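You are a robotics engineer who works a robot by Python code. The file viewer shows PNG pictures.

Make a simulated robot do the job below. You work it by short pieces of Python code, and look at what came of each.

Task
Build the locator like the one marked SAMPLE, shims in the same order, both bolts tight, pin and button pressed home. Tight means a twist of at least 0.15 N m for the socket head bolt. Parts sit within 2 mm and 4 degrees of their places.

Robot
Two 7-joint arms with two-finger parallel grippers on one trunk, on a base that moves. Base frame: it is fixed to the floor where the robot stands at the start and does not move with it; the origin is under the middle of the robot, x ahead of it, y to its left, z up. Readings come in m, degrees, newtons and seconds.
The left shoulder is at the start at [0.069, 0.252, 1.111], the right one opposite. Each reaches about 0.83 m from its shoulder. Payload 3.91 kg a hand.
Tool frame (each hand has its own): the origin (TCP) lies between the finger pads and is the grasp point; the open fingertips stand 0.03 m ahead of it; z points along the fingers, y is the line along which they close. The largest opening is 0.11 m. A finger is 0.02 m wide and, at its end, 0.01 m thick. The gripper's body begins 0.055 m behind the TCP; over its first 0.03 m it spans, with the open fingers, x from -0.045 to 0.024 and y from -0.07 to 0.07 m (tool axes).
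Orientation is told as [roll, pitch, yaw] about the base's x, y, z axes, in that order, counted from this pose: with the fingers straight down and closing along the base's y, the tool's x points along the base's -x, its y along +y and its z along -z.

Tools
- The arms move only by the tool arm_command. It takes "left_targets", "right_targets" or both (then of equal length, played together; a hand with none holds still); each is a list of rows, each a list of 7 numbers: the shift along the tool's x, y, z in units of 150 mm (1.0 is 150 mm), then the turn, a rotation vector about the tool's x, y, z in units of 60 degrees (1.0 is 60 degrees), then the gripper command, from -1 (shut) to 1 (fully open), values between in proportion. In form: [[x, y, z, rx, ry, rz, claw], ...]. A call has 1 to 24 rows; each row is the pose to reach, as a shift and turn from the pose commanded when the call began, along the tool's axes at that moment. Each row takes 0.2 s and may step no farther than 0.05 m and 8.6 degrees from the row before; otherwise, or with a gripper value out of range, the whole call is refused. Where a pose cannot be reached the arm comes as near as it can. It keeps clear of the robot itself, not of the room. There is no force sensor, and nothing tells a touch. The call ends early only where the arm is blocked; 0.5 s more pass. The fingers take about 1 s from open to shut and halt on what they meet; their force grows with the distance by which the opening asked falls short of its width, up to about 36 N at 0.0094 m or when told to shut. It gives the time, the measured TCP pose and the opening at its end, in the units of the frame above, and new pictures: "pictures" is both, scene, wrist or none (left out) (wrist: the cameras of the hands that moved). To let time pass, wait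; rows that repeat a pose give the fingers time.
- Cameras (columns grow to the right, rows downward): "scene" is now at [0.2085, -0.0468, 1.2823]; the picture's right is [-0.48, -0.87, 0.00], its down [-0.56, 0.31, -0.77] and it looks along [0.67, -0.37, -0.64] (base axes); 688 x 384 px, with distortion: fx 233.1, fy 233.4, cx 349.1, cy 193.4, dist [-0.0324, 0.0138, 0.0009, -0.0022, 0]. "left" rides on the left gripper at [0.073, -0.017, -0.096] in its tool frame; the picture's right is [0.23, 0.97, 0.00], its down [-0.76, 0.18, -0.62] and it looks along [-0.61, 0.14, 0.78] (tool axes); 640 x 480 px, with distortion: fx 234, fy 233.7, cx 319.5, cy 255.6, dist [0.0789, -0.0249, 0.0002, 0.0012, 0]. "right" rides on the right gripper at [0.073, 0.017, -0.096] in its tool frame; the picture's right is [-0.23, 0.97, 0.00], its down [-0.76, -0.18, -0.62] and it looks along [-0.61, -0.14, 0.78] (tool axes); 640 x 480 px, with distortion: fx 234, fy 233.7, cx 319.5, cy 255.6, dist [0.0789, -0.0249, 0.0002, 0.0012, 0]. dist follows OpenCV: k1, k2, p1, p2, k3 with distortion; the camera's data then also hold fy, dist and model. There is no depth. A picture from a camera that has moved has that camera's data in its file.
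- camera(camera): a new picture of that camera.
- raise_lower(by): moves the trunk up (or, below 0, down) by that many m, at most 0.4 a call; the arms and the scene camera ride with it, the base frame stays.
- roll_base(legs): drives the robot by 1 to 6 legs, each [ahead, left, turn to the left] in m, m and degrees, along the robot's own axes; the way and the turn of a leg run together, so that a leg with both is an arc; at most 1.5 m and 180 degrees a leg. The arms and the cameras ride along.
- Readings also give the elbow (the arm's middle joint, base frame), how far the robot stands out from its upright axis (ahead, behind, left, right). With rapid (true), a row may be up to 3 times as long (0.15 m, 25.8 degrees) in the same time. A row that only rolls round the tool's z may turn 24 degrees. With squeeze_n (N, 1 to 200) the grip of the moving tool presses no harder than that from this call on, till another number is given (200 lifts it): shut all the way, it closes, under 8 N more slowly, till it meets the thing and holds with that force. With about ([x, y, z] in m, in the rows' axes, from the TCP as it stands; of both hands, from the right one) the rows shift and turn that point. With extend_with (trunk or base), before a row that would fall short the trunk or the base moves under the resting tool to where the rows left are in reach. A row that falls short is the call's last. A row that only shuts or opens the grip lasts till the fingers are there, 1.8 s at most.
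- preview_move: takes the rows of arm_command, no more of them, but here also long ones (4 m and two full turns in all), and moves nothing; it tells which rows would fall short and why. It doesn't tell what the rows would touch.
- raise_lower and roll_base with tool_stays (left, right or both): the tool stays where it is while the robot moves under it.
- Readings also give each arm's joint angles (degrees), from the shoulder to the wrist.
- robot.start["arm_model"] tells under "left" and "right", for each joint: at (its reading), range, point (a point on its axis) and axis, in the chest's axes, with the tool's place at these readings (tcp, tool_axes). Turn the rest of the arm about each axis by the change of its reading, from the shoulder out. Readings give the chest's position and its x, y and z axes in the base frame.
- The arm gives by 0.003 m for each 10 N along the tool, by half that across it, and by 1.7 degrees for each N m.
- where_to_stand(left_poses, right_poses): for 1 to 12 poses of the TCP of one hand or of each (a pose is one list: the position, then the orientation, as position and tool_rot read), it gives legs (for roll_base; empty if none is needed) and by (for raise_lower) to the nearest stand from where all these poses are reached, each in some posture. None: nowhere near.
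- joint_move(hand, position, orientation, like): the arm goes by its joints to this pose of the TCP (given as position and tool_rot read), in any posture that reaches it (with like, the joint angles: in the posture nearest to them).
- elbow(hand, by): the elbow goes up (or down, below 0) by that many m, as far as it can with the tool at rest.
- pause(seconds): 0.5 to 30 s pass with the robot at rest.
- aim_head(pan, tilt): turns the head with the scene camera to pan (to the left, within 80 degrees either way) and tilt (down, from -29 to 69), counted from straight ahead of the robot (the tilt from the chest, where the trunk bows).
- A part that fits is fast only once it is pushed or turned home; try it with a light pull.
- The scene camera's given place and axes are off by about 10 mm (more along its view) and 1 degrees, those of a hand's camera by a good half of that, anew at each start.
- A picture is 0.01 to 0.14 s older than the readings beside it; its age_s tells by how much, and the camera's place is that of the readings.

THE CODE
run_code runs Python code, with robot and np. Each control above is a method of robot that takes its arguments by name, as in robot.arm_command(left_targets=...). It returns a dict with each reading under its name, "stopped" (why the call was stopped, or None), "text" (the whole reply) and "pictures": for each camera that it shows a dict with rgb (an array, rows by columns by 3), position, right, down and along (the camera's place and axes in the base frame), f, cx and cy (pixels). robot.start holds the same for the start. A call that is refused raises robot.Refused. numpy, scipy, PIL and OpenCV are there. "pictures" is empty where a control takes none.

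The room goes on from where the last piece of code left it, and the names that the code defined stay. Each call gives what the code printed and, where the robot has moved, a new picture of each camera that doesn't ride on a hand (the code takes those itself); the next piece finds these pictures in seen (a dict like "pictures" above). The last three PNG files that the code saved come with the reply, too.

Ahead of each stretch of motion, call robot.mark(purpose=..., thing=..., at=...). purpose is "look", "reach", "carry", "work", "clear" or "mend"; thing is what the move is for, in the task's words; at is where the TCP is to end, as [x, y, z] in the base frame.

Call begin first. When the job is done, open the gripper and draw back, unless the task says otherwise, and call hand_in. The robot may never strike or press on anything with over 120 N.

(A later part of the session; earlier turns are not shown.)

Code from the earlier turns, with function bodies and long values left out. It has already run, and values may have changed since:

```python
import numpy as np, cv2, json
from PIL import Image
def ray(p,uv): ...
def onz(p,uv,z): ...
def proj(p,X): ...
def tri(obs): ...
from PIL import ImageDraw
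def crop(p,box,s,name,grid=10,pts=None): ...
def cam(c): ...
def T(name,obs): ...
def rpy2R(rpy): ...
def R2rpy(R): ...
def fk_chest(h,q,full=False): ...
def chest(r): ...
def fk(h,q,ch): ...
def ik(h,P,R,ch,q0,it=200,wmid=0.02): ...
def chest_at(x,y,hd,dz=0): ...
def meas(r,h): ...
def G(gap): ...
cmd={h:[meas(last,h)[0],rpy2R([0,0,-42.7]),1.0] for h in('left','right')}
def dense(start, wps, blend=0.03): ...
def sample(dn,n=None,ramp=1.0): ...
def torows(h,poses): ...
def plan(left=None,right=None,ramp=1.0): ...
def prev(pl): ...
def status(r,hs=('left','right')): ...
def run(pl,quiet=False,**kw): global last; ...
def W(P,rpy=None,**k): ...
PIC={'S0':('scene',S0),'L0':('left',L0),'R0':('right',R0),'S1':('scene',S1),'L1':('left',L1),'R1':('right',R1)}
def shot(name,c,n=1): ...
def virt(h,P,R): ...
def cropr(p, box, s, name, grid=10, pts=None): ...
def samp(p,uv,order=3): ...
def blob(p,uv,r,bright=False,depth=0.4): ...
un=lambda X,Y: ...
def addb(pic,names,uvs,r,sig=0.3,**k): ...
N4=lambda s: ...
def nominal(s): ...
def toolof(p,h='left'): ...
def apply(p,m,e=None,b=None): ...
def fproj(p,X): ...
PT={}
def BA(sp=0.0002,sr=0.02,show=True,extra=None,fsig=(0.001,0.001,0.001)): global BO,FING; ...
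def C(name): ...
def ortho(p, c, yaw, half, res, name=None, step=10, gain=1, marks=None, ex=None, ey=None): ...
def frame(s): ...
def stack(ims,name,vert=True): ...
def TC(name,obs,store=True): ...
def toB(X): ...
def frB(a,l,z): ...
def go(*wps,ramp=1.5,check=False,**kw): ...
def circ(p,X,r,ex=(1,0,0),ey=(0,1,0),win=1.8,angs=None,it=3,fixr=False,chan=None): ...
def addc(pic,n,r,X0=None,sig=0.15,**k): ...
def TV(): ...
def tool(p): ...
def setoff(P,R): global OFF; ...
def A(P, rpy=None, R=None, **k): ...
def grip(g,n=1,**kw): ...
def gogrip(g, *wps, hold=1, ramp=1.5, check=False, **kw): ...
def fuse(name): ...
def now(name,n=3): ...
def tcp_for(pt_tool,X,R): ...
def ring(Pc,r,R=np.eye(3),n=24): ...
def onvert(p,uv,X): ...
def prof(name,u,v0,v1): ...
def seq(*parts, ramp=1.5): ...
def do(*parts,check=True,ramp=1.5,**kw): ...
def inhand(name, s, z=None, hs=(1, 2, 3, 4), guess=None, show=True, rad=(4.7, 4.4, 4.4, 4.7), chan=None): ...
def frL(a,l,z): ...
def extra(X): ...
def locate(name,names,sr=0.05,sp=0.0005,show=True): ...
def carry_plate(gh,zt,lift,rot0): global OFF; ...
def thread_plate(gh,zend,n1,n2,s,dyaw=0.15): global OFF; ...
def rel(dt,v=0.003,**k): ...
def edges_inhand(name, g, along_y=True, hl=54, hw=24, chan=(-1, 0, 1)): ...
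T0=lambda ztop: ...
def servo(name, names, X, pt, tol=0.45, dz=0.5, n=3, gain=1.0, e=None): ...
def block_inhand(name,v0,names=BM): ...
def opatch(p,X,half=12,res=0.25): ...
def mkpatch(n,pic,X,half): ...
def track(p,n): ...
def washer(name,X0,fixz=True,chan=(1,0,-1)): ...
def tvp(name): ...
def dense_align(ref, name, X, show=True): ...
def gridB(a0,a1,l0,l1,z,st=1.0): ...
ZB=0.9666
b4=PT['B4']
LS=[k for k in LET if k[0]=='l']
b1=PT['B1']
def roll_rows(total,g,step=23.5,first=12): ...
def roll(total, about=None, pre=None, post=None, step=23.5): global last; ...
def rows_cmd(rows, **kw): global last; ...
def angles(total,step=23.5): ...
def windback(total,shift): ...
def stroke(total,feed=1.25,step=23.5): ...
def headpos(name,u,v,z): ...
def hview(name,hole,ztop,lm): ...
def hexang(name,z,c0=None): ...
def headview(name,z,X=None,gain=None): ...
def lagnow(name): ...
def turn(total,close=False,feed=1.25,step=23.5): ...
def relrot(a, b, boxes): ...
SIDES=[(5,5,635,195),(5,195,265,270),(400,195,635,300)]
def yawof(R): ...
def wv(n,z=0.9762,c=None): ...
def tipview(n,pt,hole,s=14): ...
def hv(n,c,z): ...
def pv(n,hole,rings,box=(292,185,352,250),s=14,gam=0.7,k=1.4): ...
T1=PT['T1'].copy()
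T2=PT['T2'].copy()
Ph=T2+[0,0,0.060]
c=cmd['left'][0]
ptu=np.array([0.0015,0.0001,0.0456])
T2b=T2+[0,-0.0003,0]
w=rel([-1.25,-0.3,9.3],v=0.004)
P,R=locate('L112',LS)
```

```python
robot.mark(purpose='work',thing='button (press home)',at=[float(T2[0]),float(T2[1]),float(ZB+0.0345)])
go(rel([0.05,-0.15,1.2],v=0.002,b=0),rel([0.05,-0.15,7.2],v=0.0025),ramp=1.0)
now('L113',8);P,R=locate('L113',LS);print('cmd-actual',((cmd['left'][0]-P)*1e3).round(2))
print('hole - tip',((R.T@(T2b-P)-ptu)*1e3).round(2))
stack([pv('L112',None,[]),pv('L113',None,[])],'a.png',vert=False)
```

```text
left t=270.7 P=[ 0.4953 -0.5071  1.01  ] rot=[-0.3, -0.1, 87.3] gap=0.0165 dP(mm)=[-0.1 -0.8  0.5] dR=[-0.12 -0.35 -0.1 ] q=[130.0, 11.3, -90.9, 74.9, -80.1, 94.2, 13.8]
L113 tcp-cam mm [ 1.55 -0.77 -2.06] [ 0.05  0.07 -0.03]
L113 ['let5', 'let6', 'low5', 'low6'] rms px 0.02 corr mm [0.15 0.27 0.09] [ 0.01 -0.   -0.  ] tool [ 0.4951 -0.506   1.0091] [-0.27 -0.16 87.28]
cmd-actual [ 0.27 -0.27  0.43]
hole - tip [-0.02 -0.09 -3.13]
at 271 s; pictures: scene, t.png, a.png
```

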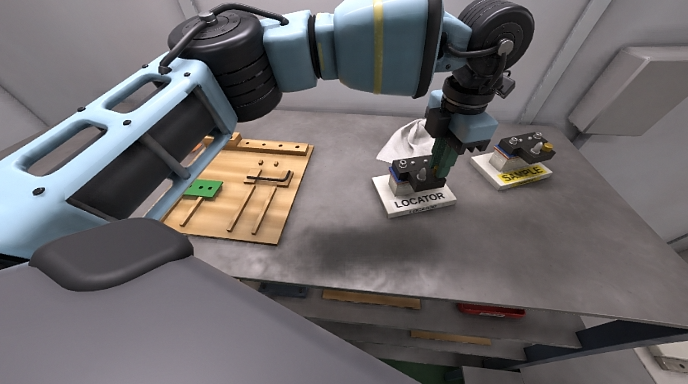

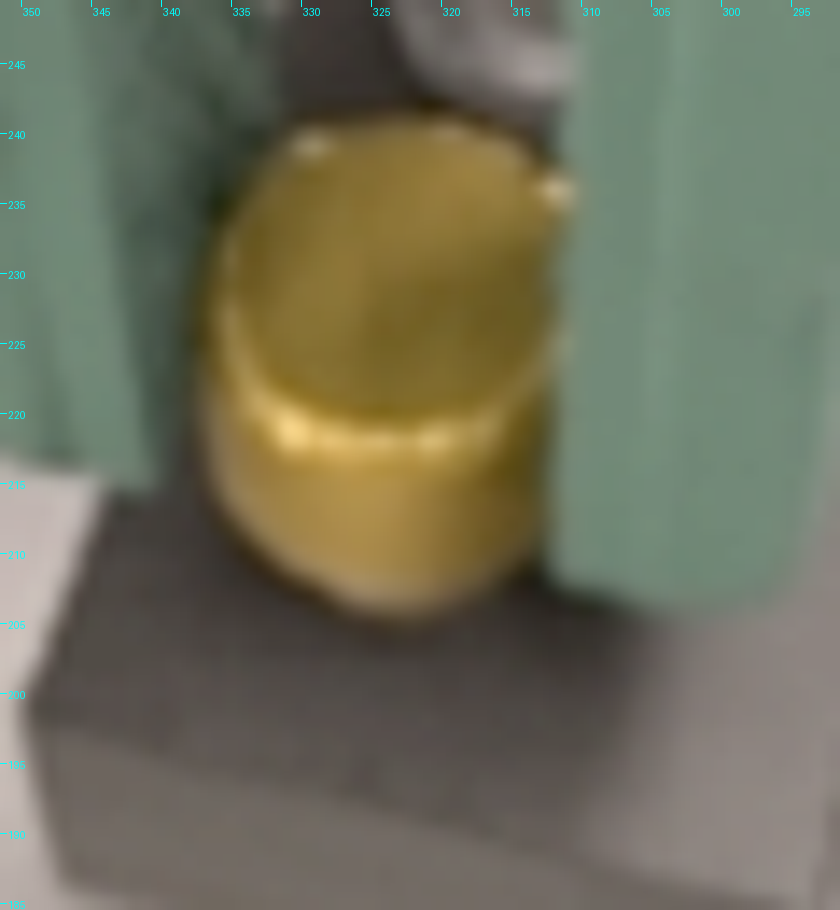

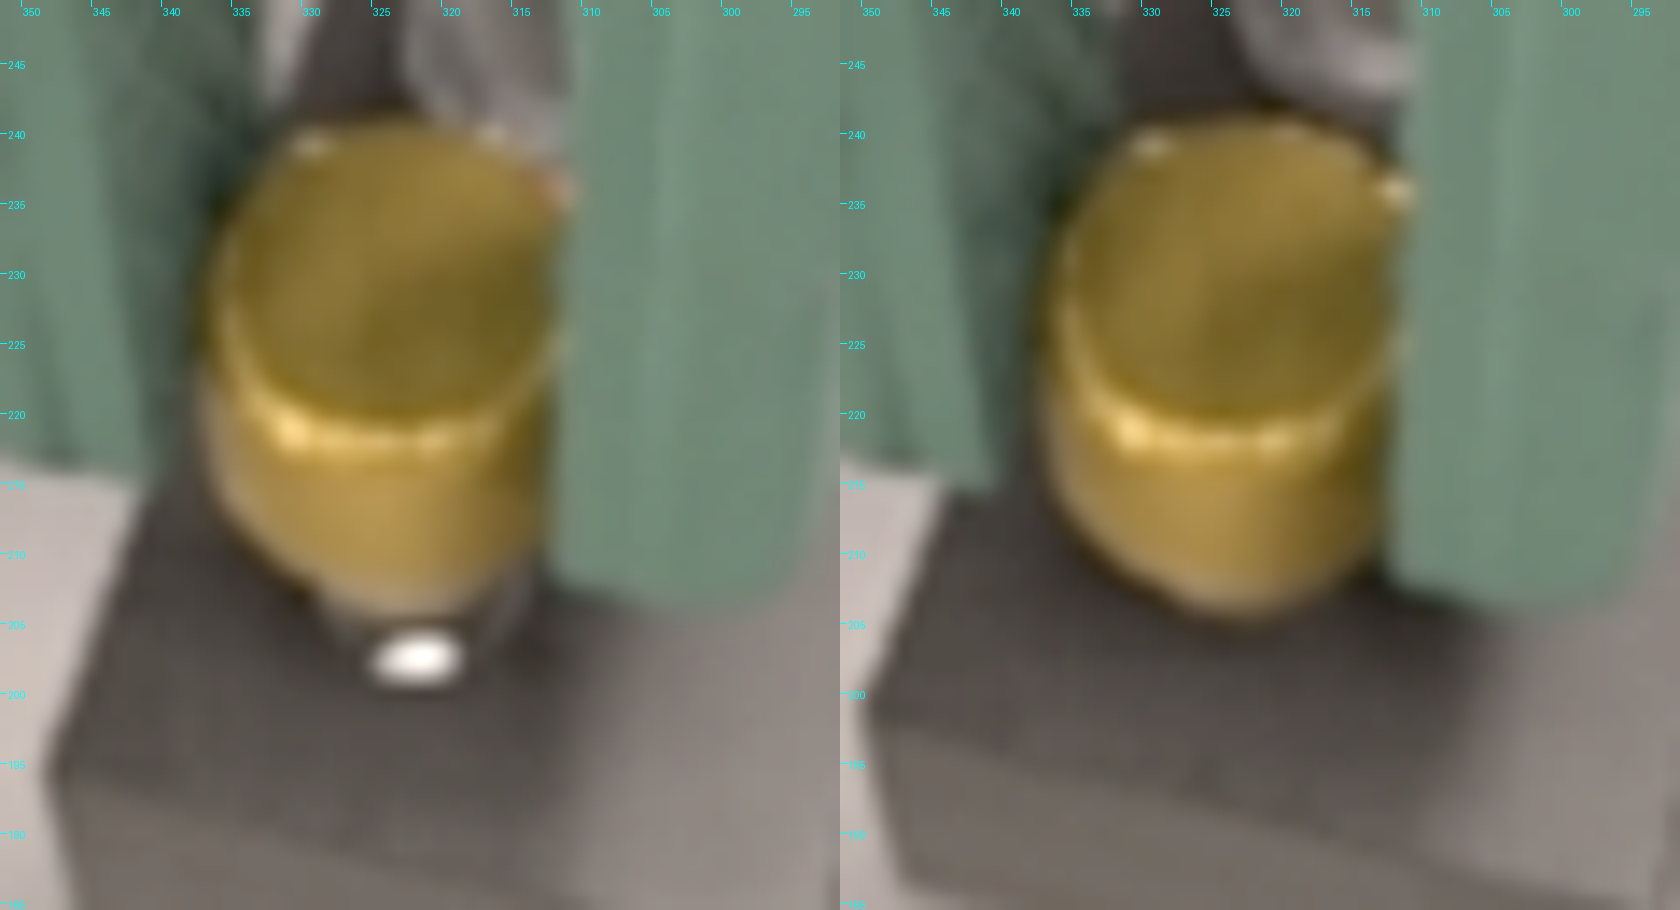

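```python
go(rel([0,0,15],v=0.003),ramp=1.0)
now('L114',8);P,R=locate('L114',LS);print('cmd-actual',((cmd['left'][0]-P)*1e3).round(2),'hole in tool',((R.T@(T2b-P))*1e3).round(2))
go(rel([0,0,3],v=0.002),ramp=0.5)
now('L115',8);P,R=locate('L115',LS);print('cmd-actual',((cmd['left'][0]-P)*1e3).round(2),'hole in tool',((R.T@(T2b-P))*1e3).round(2))
relrot('L114','L115',SIDES)
stack([pv('L114',None,[]),pv('L115',None,[])],'a.png',vert=False)
```

```text
left t=272.2 P=[ 0.4954 -0.5058  1.0005] rot=[-0.3, 0.1, 87.4] gap=0.0165 dP(mm)=[0.  0.4 6. ] dR=[-0.32 -0.34 -0.  ] q=[129.2, 11.5, -91.2, 75.4, -80.9, 93.3, 14.0]
L114 tcp-cam mm [-1.5   0.08  0.52] [-0.12 -0.02 -0.16]
L114 ['let5', 'let6', 'low5', 'low6'] rms px 0.03 corr mm [-0.25  0.65  0.1 ] [ 0.02  0.01 -0.  ] tool [ 0.4951 -0.5059  1.0009] [-0.37  0.1  87.3 ]
cmd-actual [ 0.23 -0.36 -6.39] hole in tool [ 1.45  0.06 34.29]
left t=272.9 P=[ 0.4954 -0.5057  1.0005] rot=[-0.3, 0.2, 87.4] gap=0.0165 dP(mm)=[0.  0.5 9. ] dR=[-0.42 -0.33 -0.  ] q=[129.1, 11.5, -91.2, 75.5, -81.0, 93.2, 14.0]
L115 tcp-cam mm [-0.14 -0.28  0.79] [-0.16 -0.02  0.04]
L115 ['let5', 'let6', 'low5', 'low6'] rms px 0.04 corr mm [-0.11 -0.07 -0.04] [-0.  0. -0.] tool [ 0.4951 -0.5058  1.0008] [-0.4   0.22 87.42]
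cmd-actual [ 0.23 -0.39 -9.35] hole in tool [ 1.42  0.08 34.25]
L114 -> L115 shift mm [-0.01  0.07 -0.02] turn deg [-0.131 -0.05   0.03 ] 17524
at 273 s; pictures: scene, t.png, a.png
```

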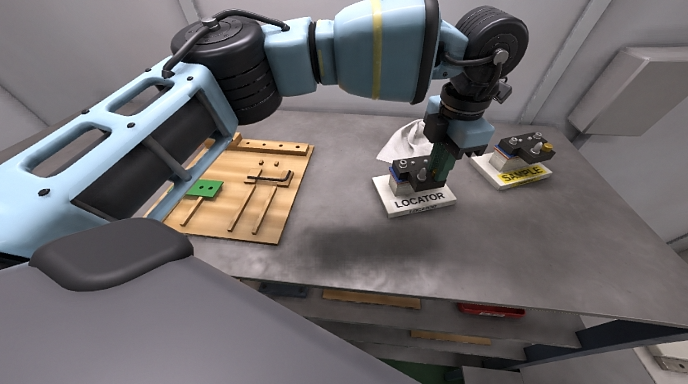

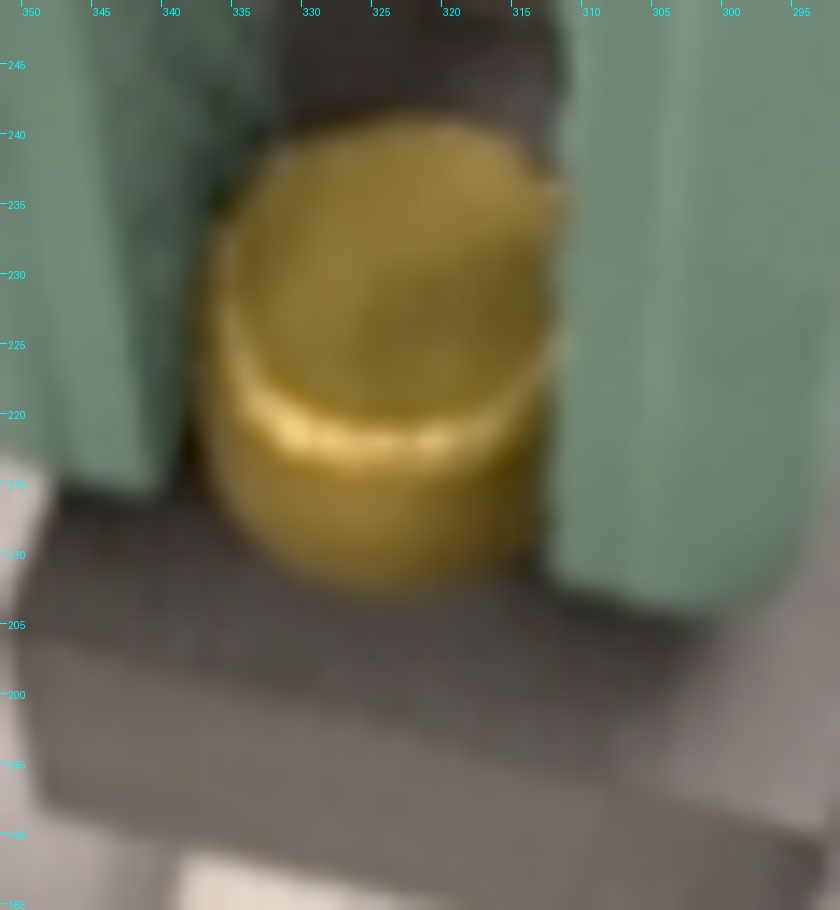

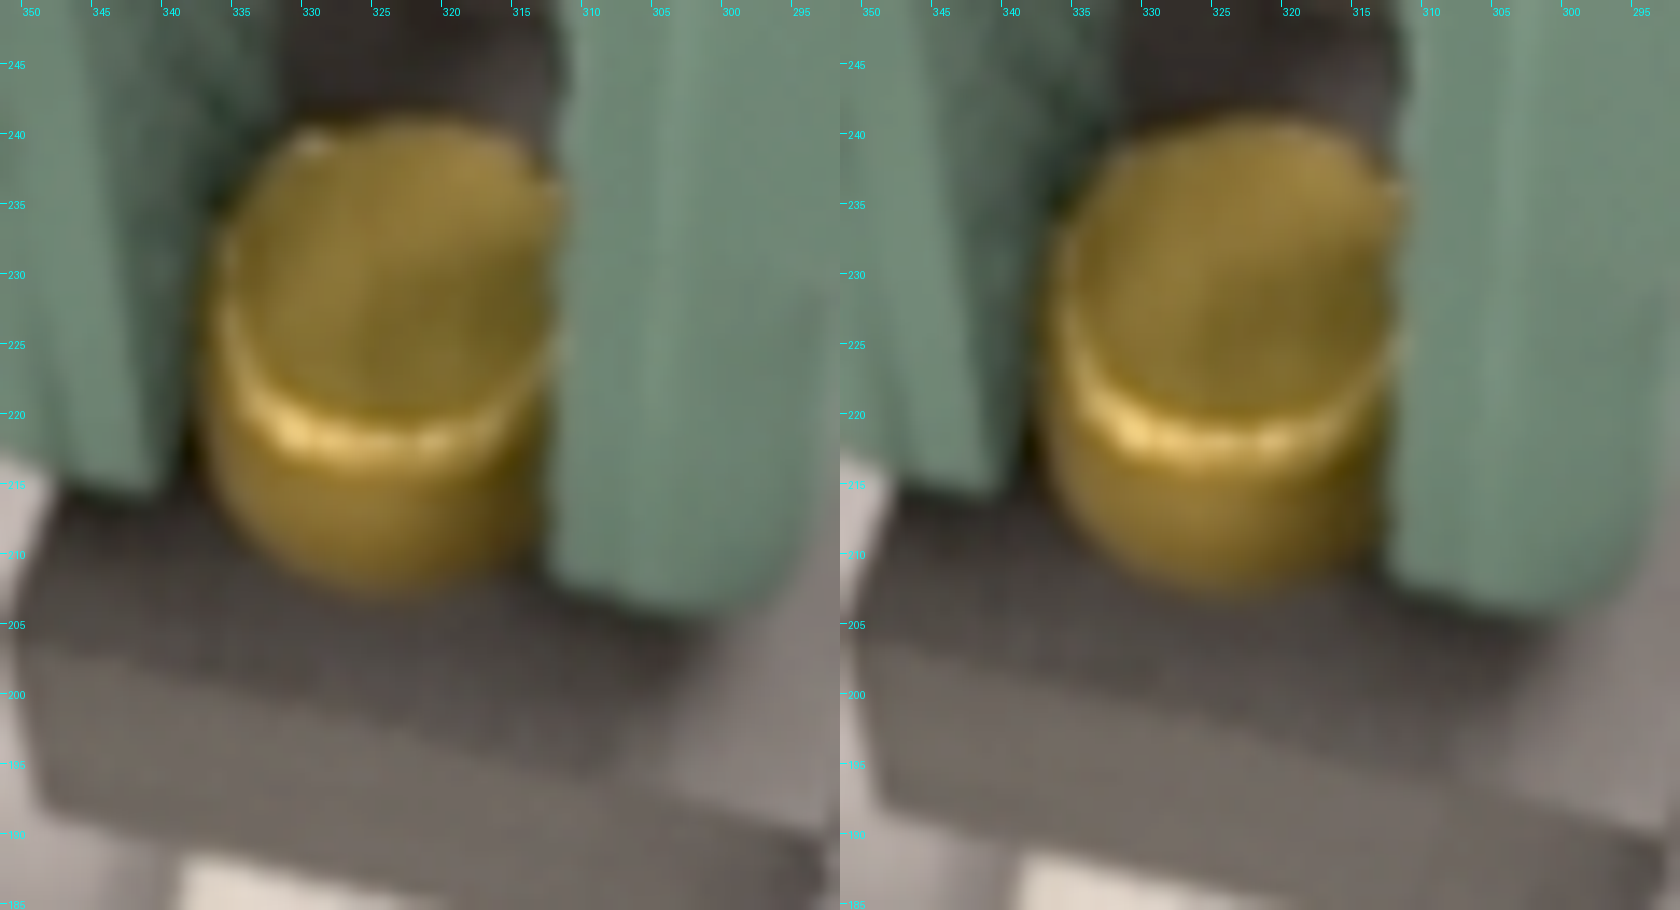

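```python
robot.mark(purpose='work',thing='button (light pull to check)',at=[float(T2[0]),float(T2[1]),1.001])
rows_cmd([(0,0,z,0,-1) for z in (-3,-7.5,-10.5,-12,-12.6,-12.8)])
now('L116',8);P,R=locate('L116',LS);print('cmd-actual',((cmd['left'][0]-P)*1e3).round(2),'hole in tool',((R.T@(T2b-P))*1e3).round(2))
relrot('L115','L116',SIDES)
stack([pv('L115',None,[]),pv('L116',None,[])],'a.png',vert=False)
```

```text
left t=274.3 P=[ 0.4956 -0.506   1.0006] rot=[-0.1, -0.2, 87.3] gap=0.0165 dP(mm)=[ 0.2  0.3 -3.7] dR=[-0.01 -0.15 -0.1 ] q=[129.2, 11.4, -91.2, 75.3, -80.7, 93.6, 14.0]
L116 tcp-cam mm [-0.42 -0.85  0.22] [-0.05 -0.07 -0.01]
L116 ['let5', 'let6', 'low5', 'low6'] rms px 0.02 corr mm [0.19 0.15 0.01] [ 0.   -0.01 -0.  ] tool [ 0.4954 -0.506   1.0007] [-0.14 -0.16 87.29]
cmd-actual [ 0.01 -0.24  3.58] hole in tool [ 1.46  0.15 34.12]
L115 -> L116 shift mm [ 0.18 -0.27  0.02] turn deg [ 0.406  0.217 -0.064] 17505
at 274 s; pictures: scene, t.png, a.png
```

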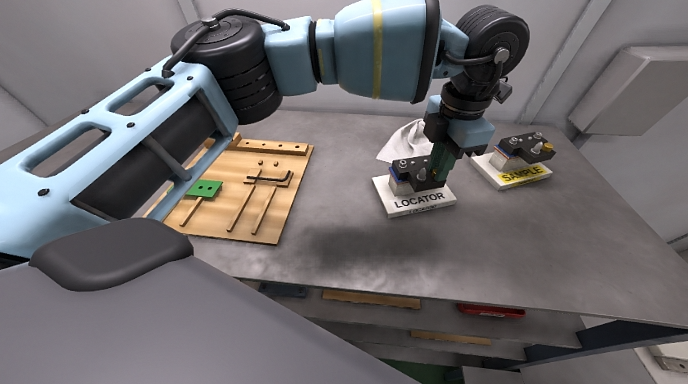

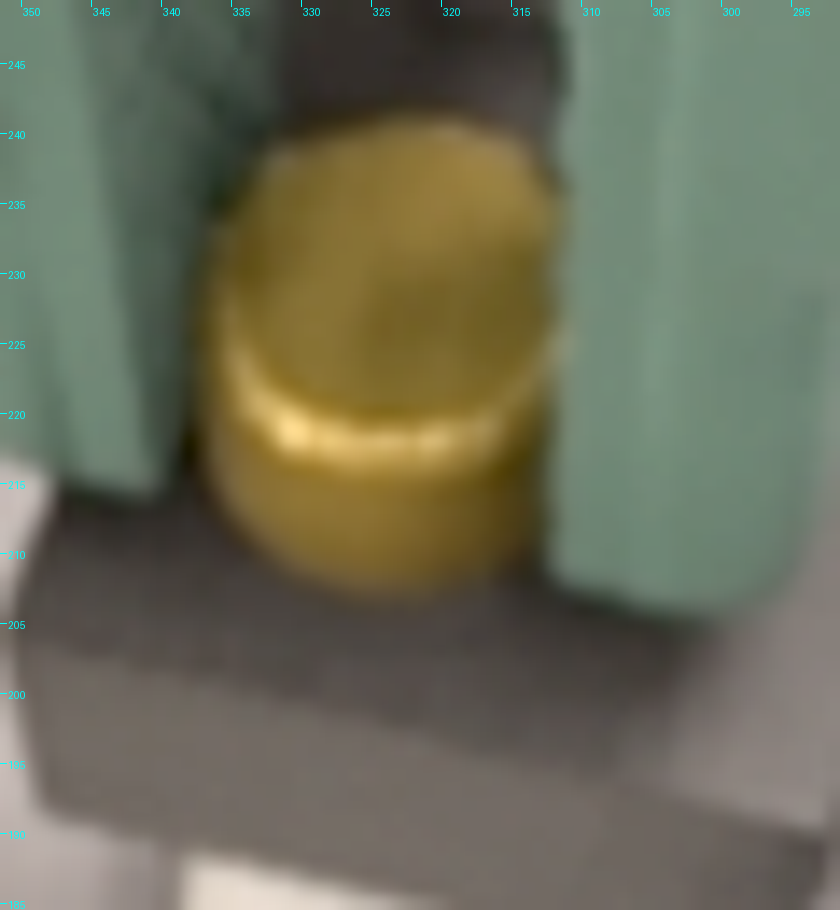

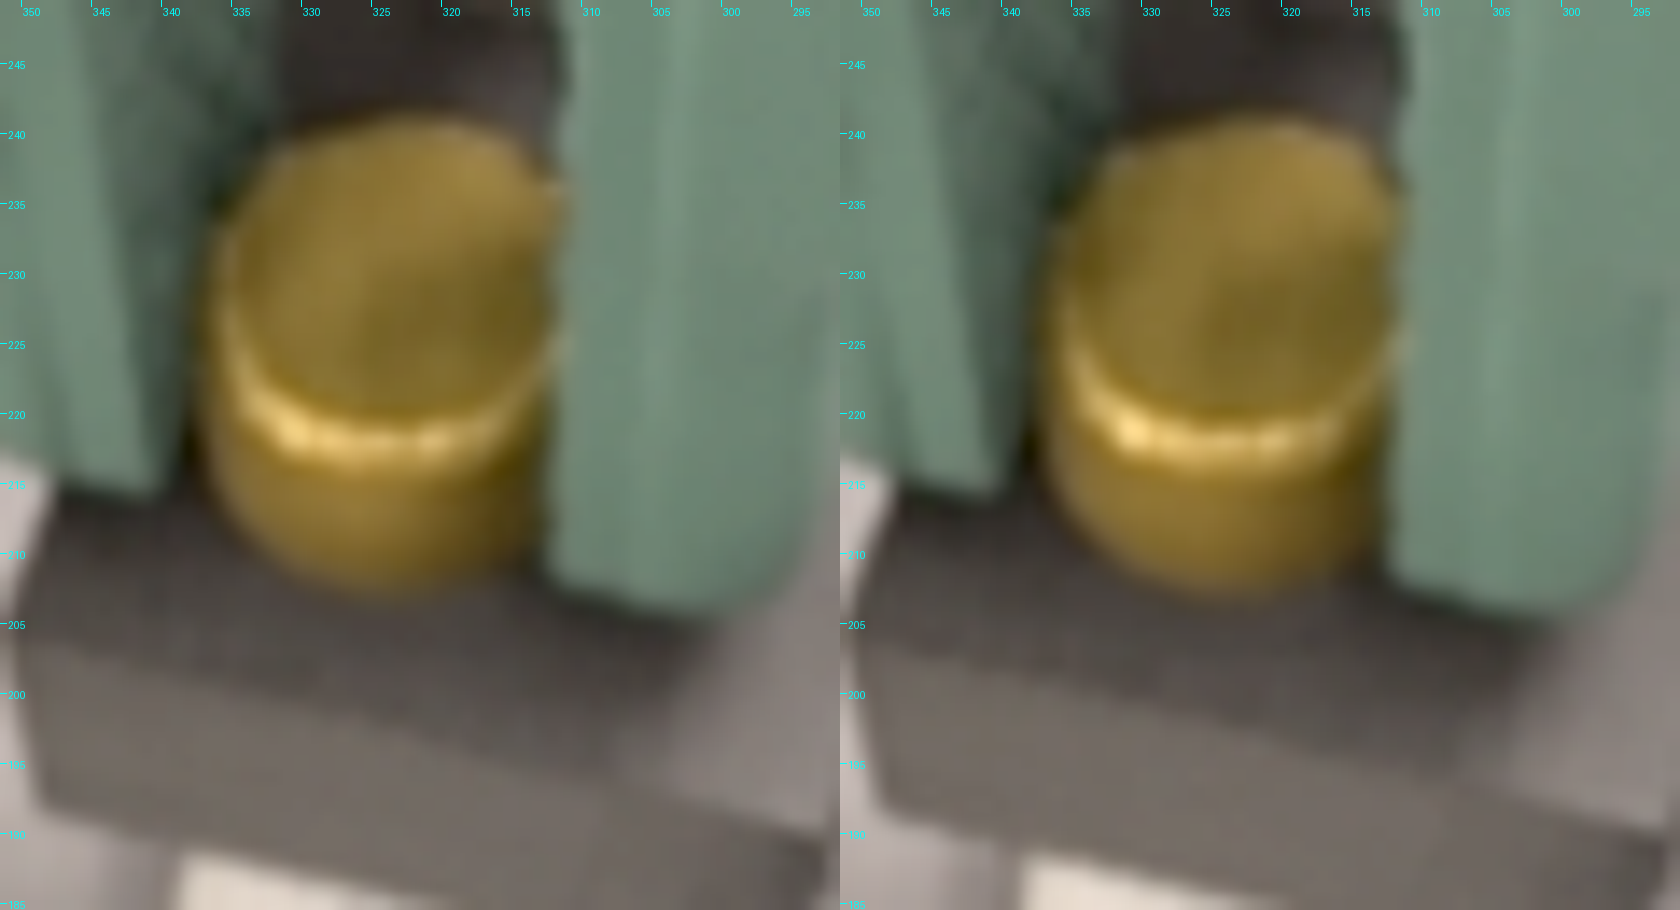

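```python
def wv2(n,c,z=0.9762):
    p=C(n);X=np.array([c[0],c[1],z])
    im=ortho(p,X,0,(10,10),0.05,step=0);a=np.array(im).astype(float);m=np.percentile(a[100:300,100:300],98)
    im=Image.fromarray(np.clip(255*(a/m)**0.9*0.92,0,255).astype(np.uint8));ImageDraw.Draw(im).text((5,5),n,fill=(0,255,255));return np.array(im)
r1=[wv2(n,b4) for n in('L83','L90','L96','L99')];r2=[wv2(n,b4) for n in('L107','L110','L113','L116')]
Image.fromarray(np.vstack([np.hstack(r1),np.hstack(r2)])).save('a.png')
```

```text
at 274 s; pictures: a.png
```

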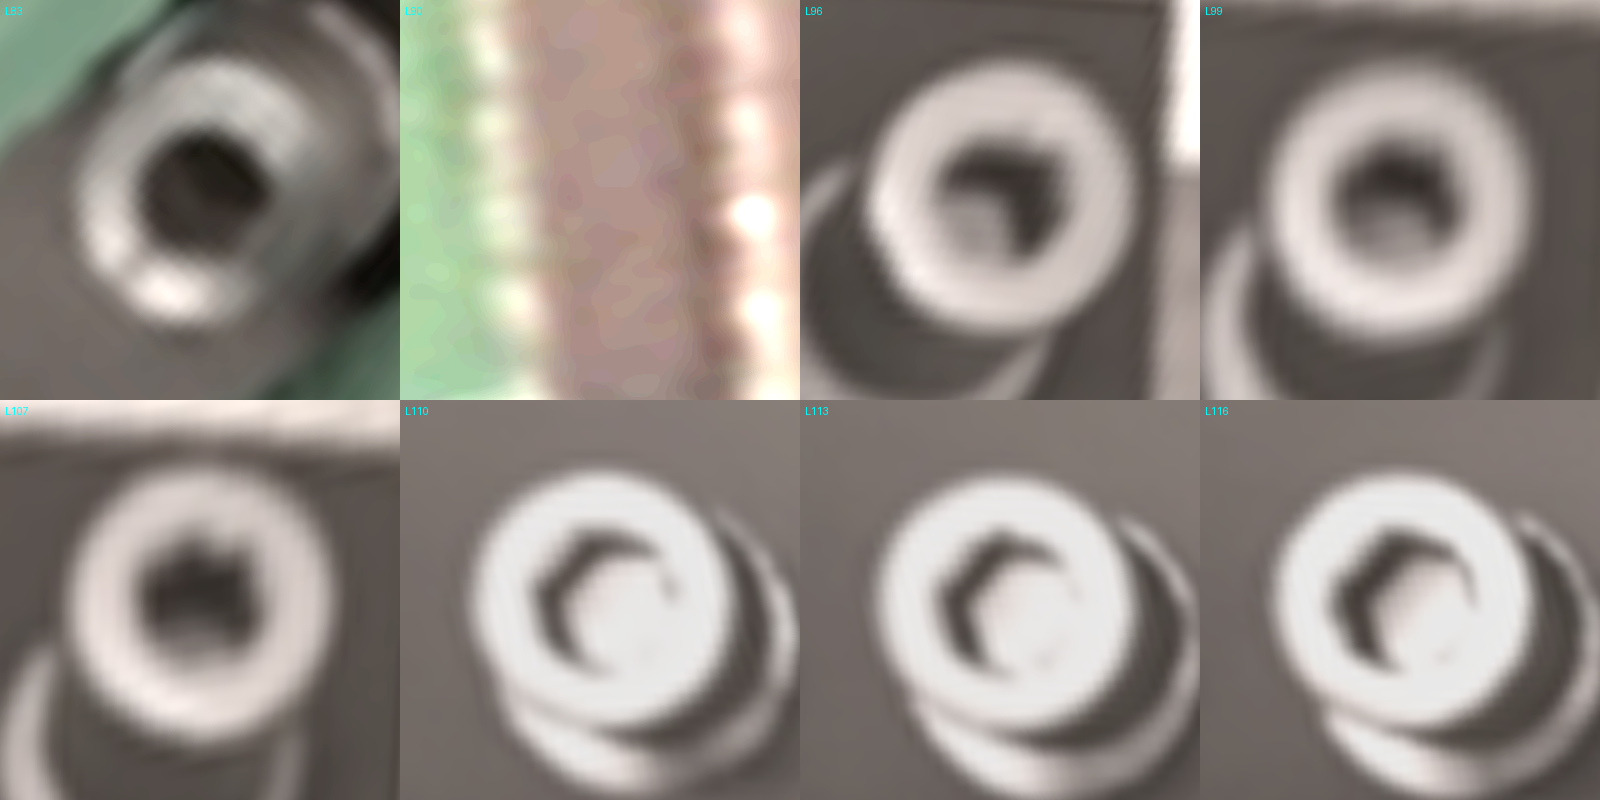

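```python
Pe=np.array([0.44,-0.46,1.13])
robot.mark(purpose='clear',thing='button and finished locator',at=[float(x) for x in Pe])
c=cmd['left'][0]
do(('g',G(0.030)),[W(c+[0,0,0.04],[0,0,87.4],v=0.02,b=0.015,g=G(0.034)),W(Pe,[0,0,80],v=0.03,g=1.0)],check=True)
now('L117',8);P,R=locate('L117',LS)
Image.fromarray(PIC['L117'][1]['rgb']).rotate(180).resize((1280,960),Image.BICUBIC).save('b.png')
p=C('L117');a=fproj(p,frL(-15,0,0.95))[0]
cropr(PIC['L117'][1],(a[0]-65,a[1]-65,a[0]+65,a[1]+65),8,'c.png',grid=0)
s=shot('S_end','scene',8);crop(s,(360,110,570,230),7,'a.png',grid=0)
```

```text
9 rows: every row is in reach
left t=276.8 P=[ 0.4378 -0.4601  1.1291] rot=[-0.2, 0.0, 80.1] gap=0.1096 dP(mm)=[-2.2 -0.1 -0.9] dR=[-0.03 -0.2   0.1 ] q=[141.9, 13.1, -84.5, 83.3, -68.9, 102.8, 16.2]
L117 tcp-cam mm [-0.49  1.83 -0.1 ] [-0.02  0.13 -0.04]
L117 ['let6', 'low6'] rms px 0.04 corr mm [-0.27 -0.45 -0.02] [-0.02  0.01 -0.  ] tool [ 0.4384 -0.461   1.129 ] [-0.2  -0.06 80.07]
at 277 s; pictures: scene, b.png, c.png, a.png
```

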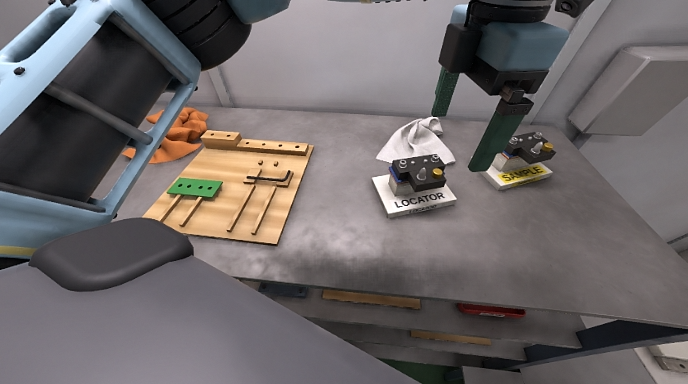

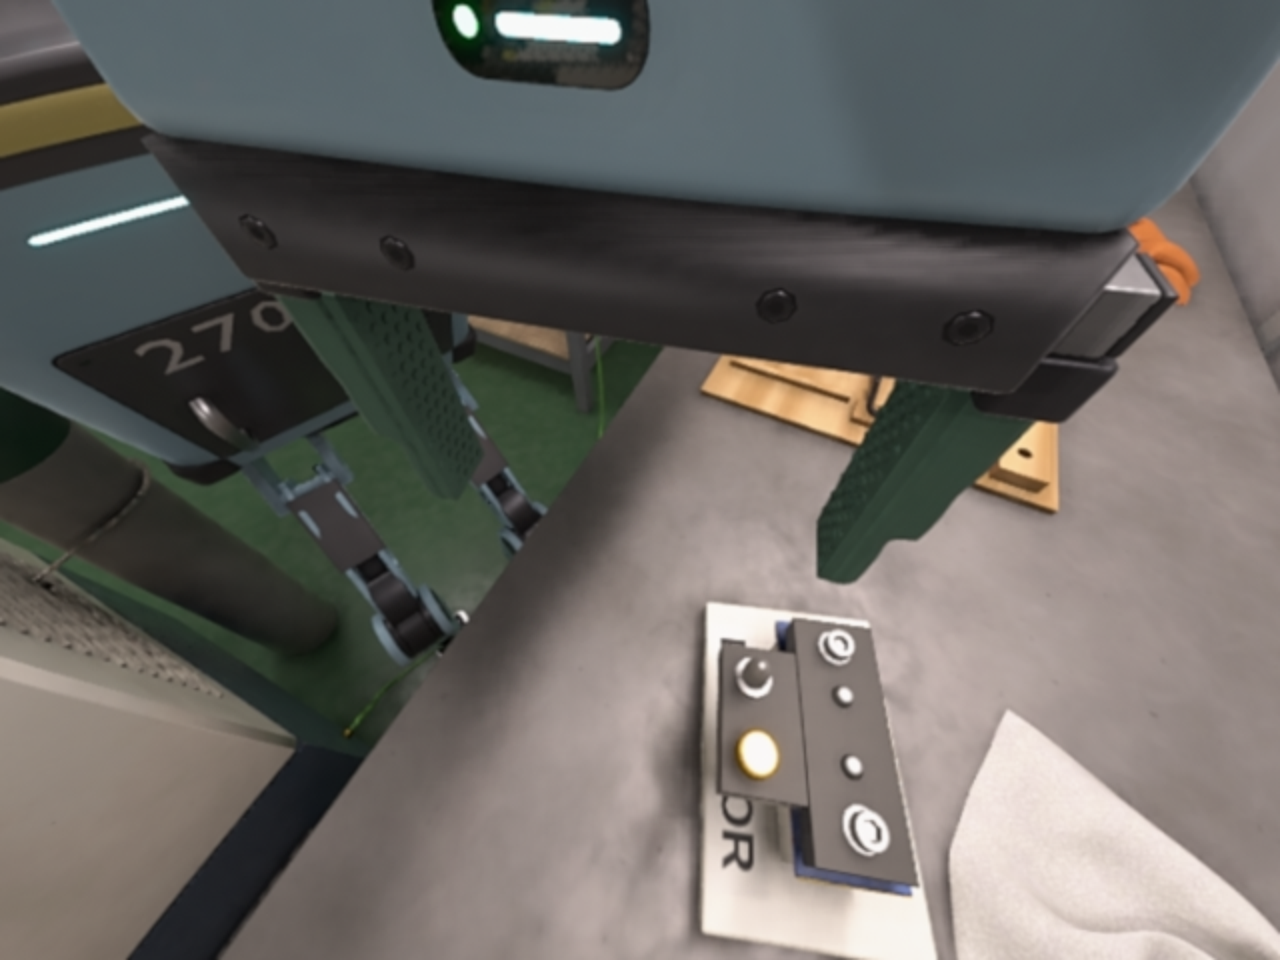

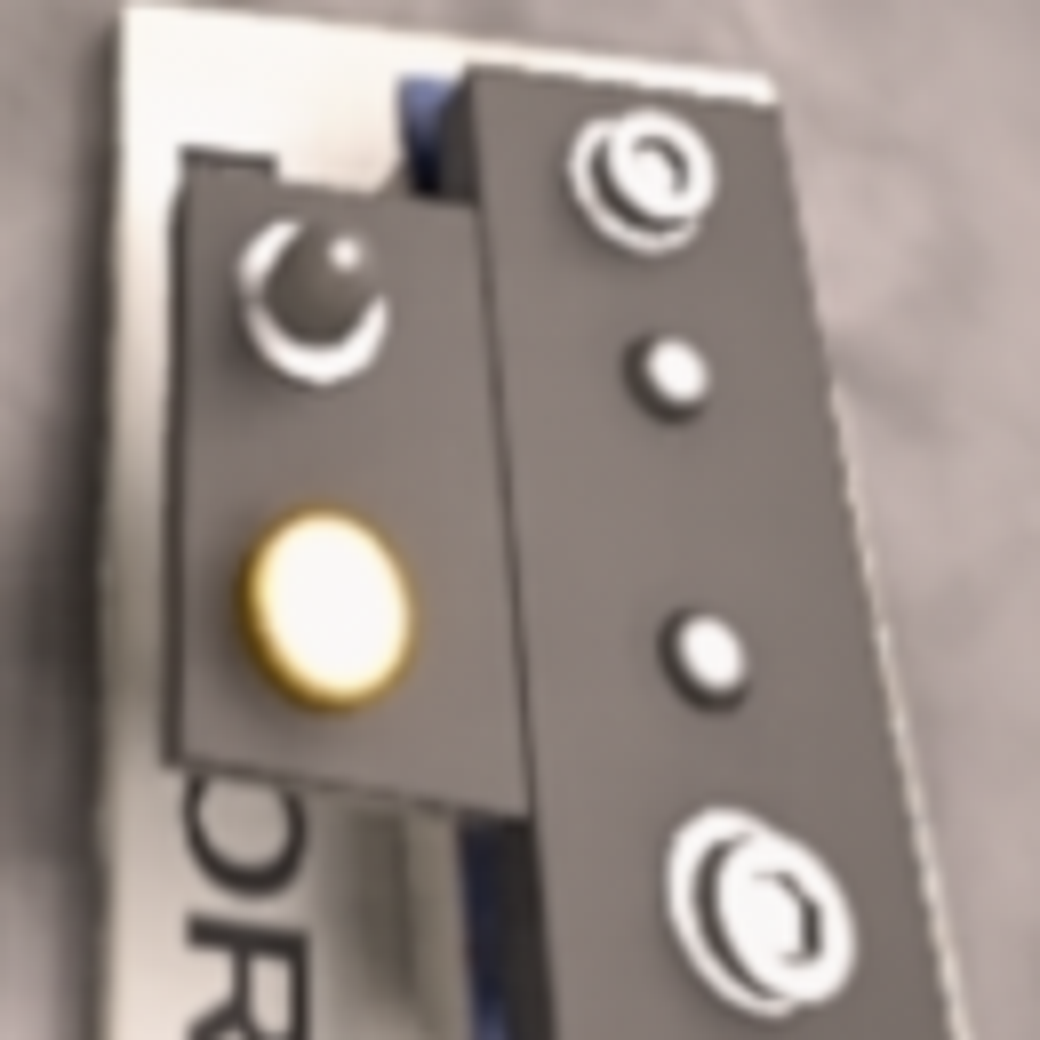

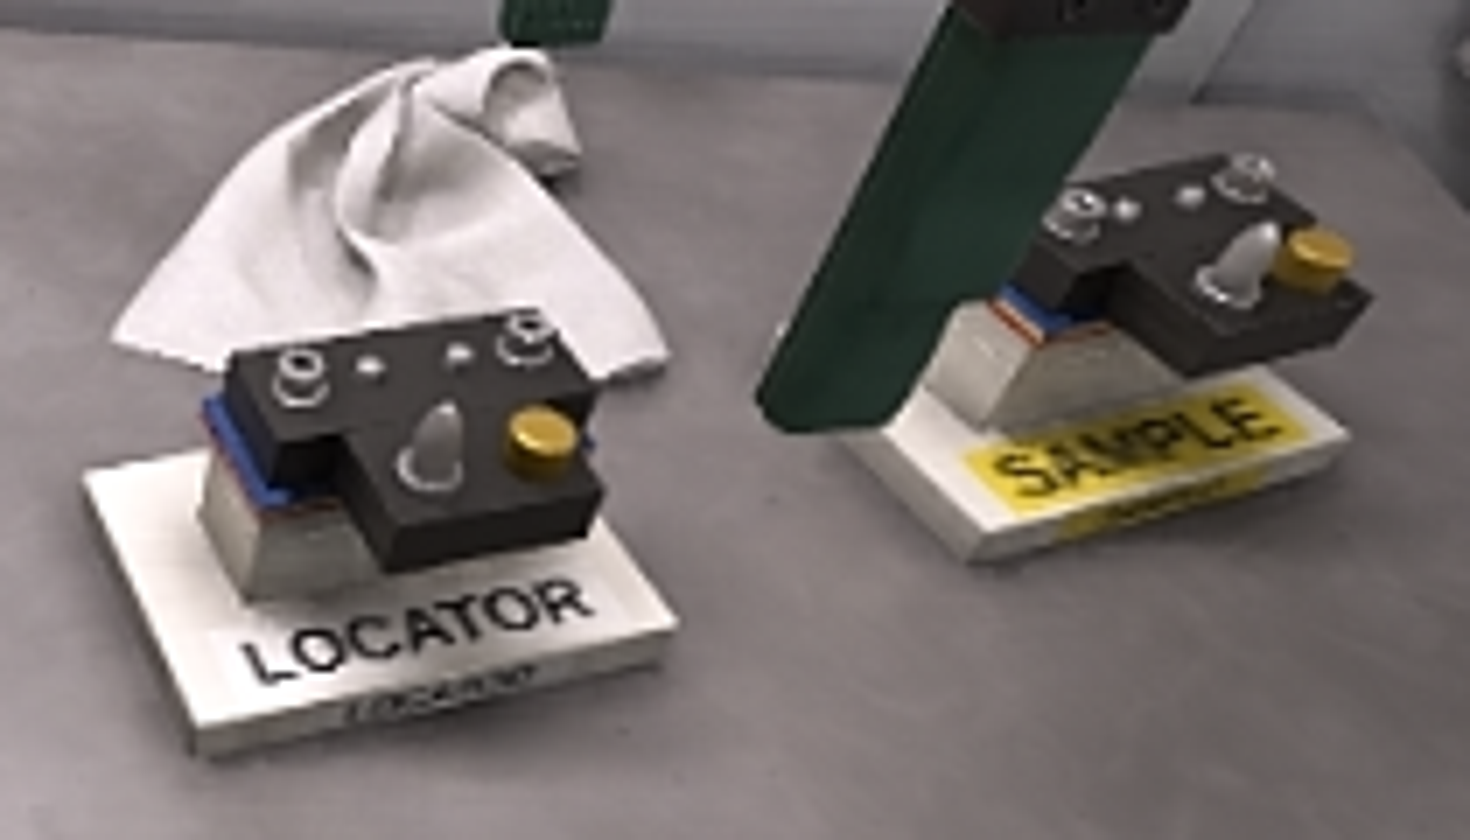

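```python
def tri(obs):
    A_=np.zeros((3,3));b_=np.zeros(3)
    for n,uv in obs:
        o,d=ray(C(n),uv);d=d/np.linalg.norm(d);M=np.eye(3)-np.outer(d,d);A_+=M;b_+=M@o
    return np.linalg.solve(A_,b_)
# my locator: overlay the seated shapes on the last scene picture; the sample: the same shapes on its close-up
s=C('S_end')
def shapes(Tp,Tb,z):
    Tp=np.r_[Tp[:2],z];Tb=np.r_[Tb[:2],z]
    return np.vstack([ring(Tp,0.009),ring(Tp+[0,0,0.004],0.009),Tp+[0,0,0.026],ring(Tb,0.009),ring(Tb+[0,0,0.012],0.009)])
sb=(PT['s_bolt1']+PT['s_bolt2'])/2;l=PT['s_bolt1']-PT['s_bolt2'];l[2]=0;l/=np.linalg.norm(l);a=np.array([l[1],-l[0],0])
Sp=sb-0.044*a+0.016*l;Sb=sb-0.044*a-0.016*l
p=C('L2');c=fproj(p,np.r_[((Sp+Sb)/2)[:2],0.975])[0]
cropr(PIC['L2'][1],(c[0]-35,c[1]-30,c[0]+35,c[1]+30),12,'t.png',grid=0,pts=fproj(p,shapes(Sp,Sb,0.9674)));A1=Image.open('t.png').copy()
p=C('L96');
p=C('L117');c=fproj(p,(T1+T2b)/2)[0]
cropr(PIC['L117'][1],(c[0]-30,c[1]-40,c[0]+30,c[1]+40),9,'t.png',grid=0,pts=fproj(p,shapes(T1,T2b,ZB)));A2=Image.open('t.png').copy()
stack([A1,A2],'a.png',vert=False)
q=dict(PIC['S_end'][1]);c=fproj(s,(T1+T2b)/2+[0,0,0.008])[0].round().astype(int)
crop(q,(c[0]-24,c[1]-16,c[0]+24,c[1]+16),24,'b.png',grid=0,pts=fproj(s,np.vstack([T1+[0,0,0.026],T2b+[0,0,0.012],b1+[0,0,0.0096],b4+[0,0,0.0096]])))
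```

```text
at 277 s; pictures: t.png, a.png, b.png
```

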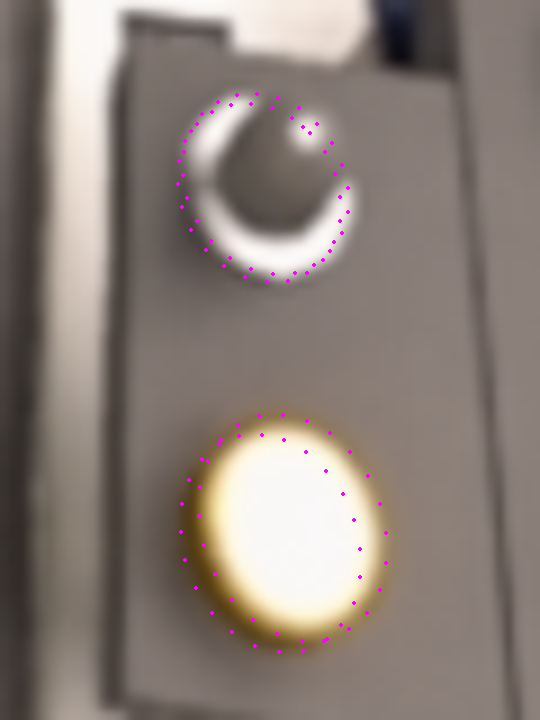

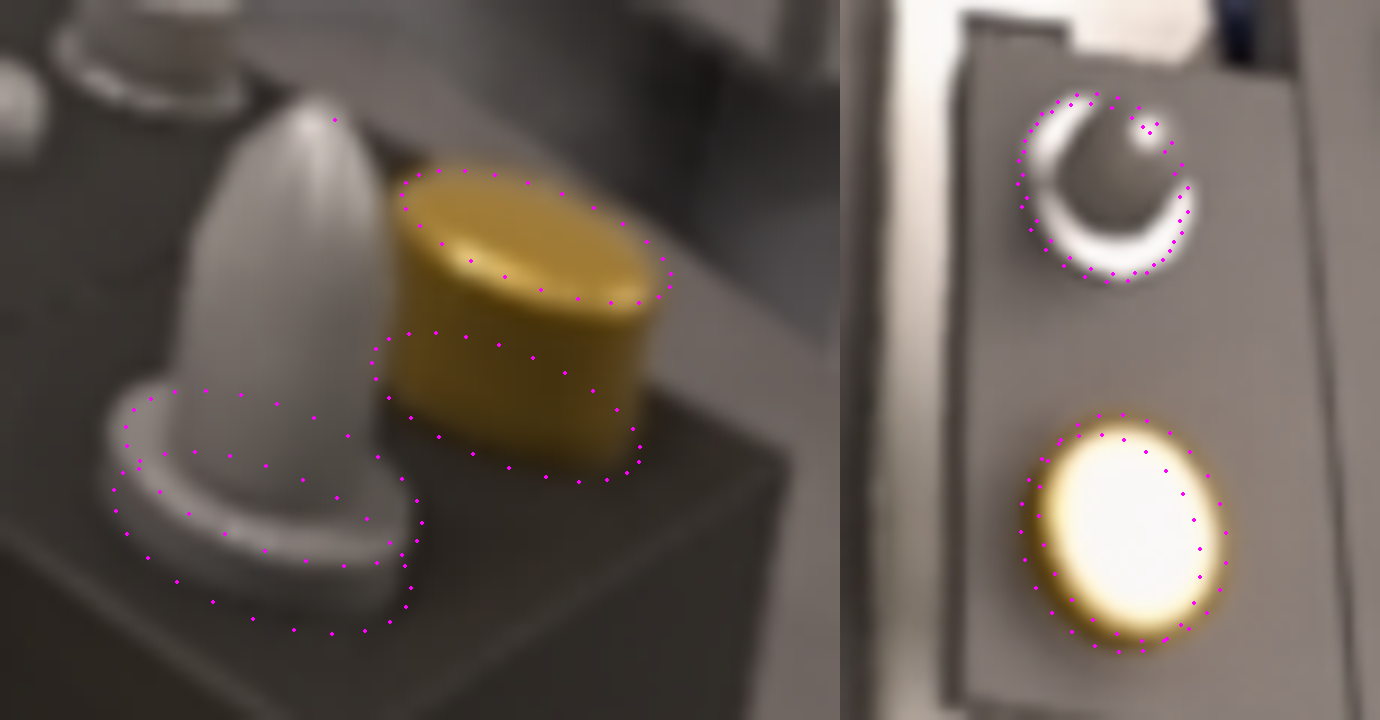

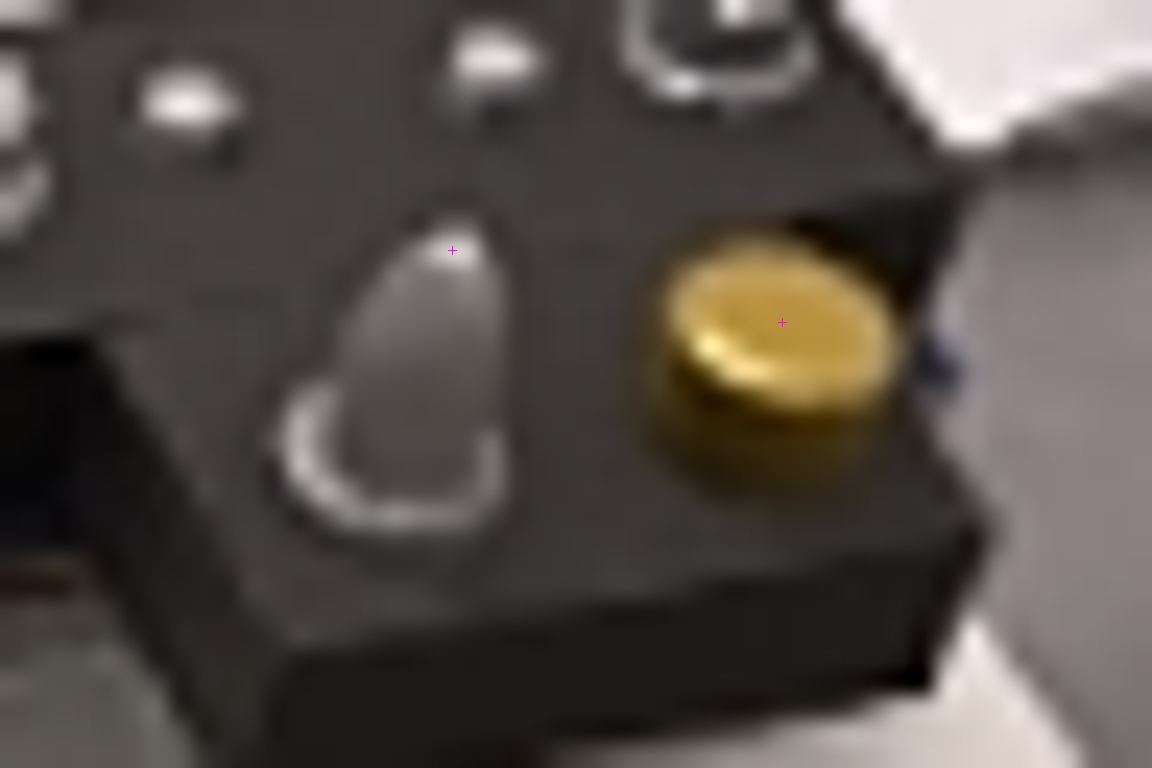

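Request:
hand_in()

```text
Handed in.
```

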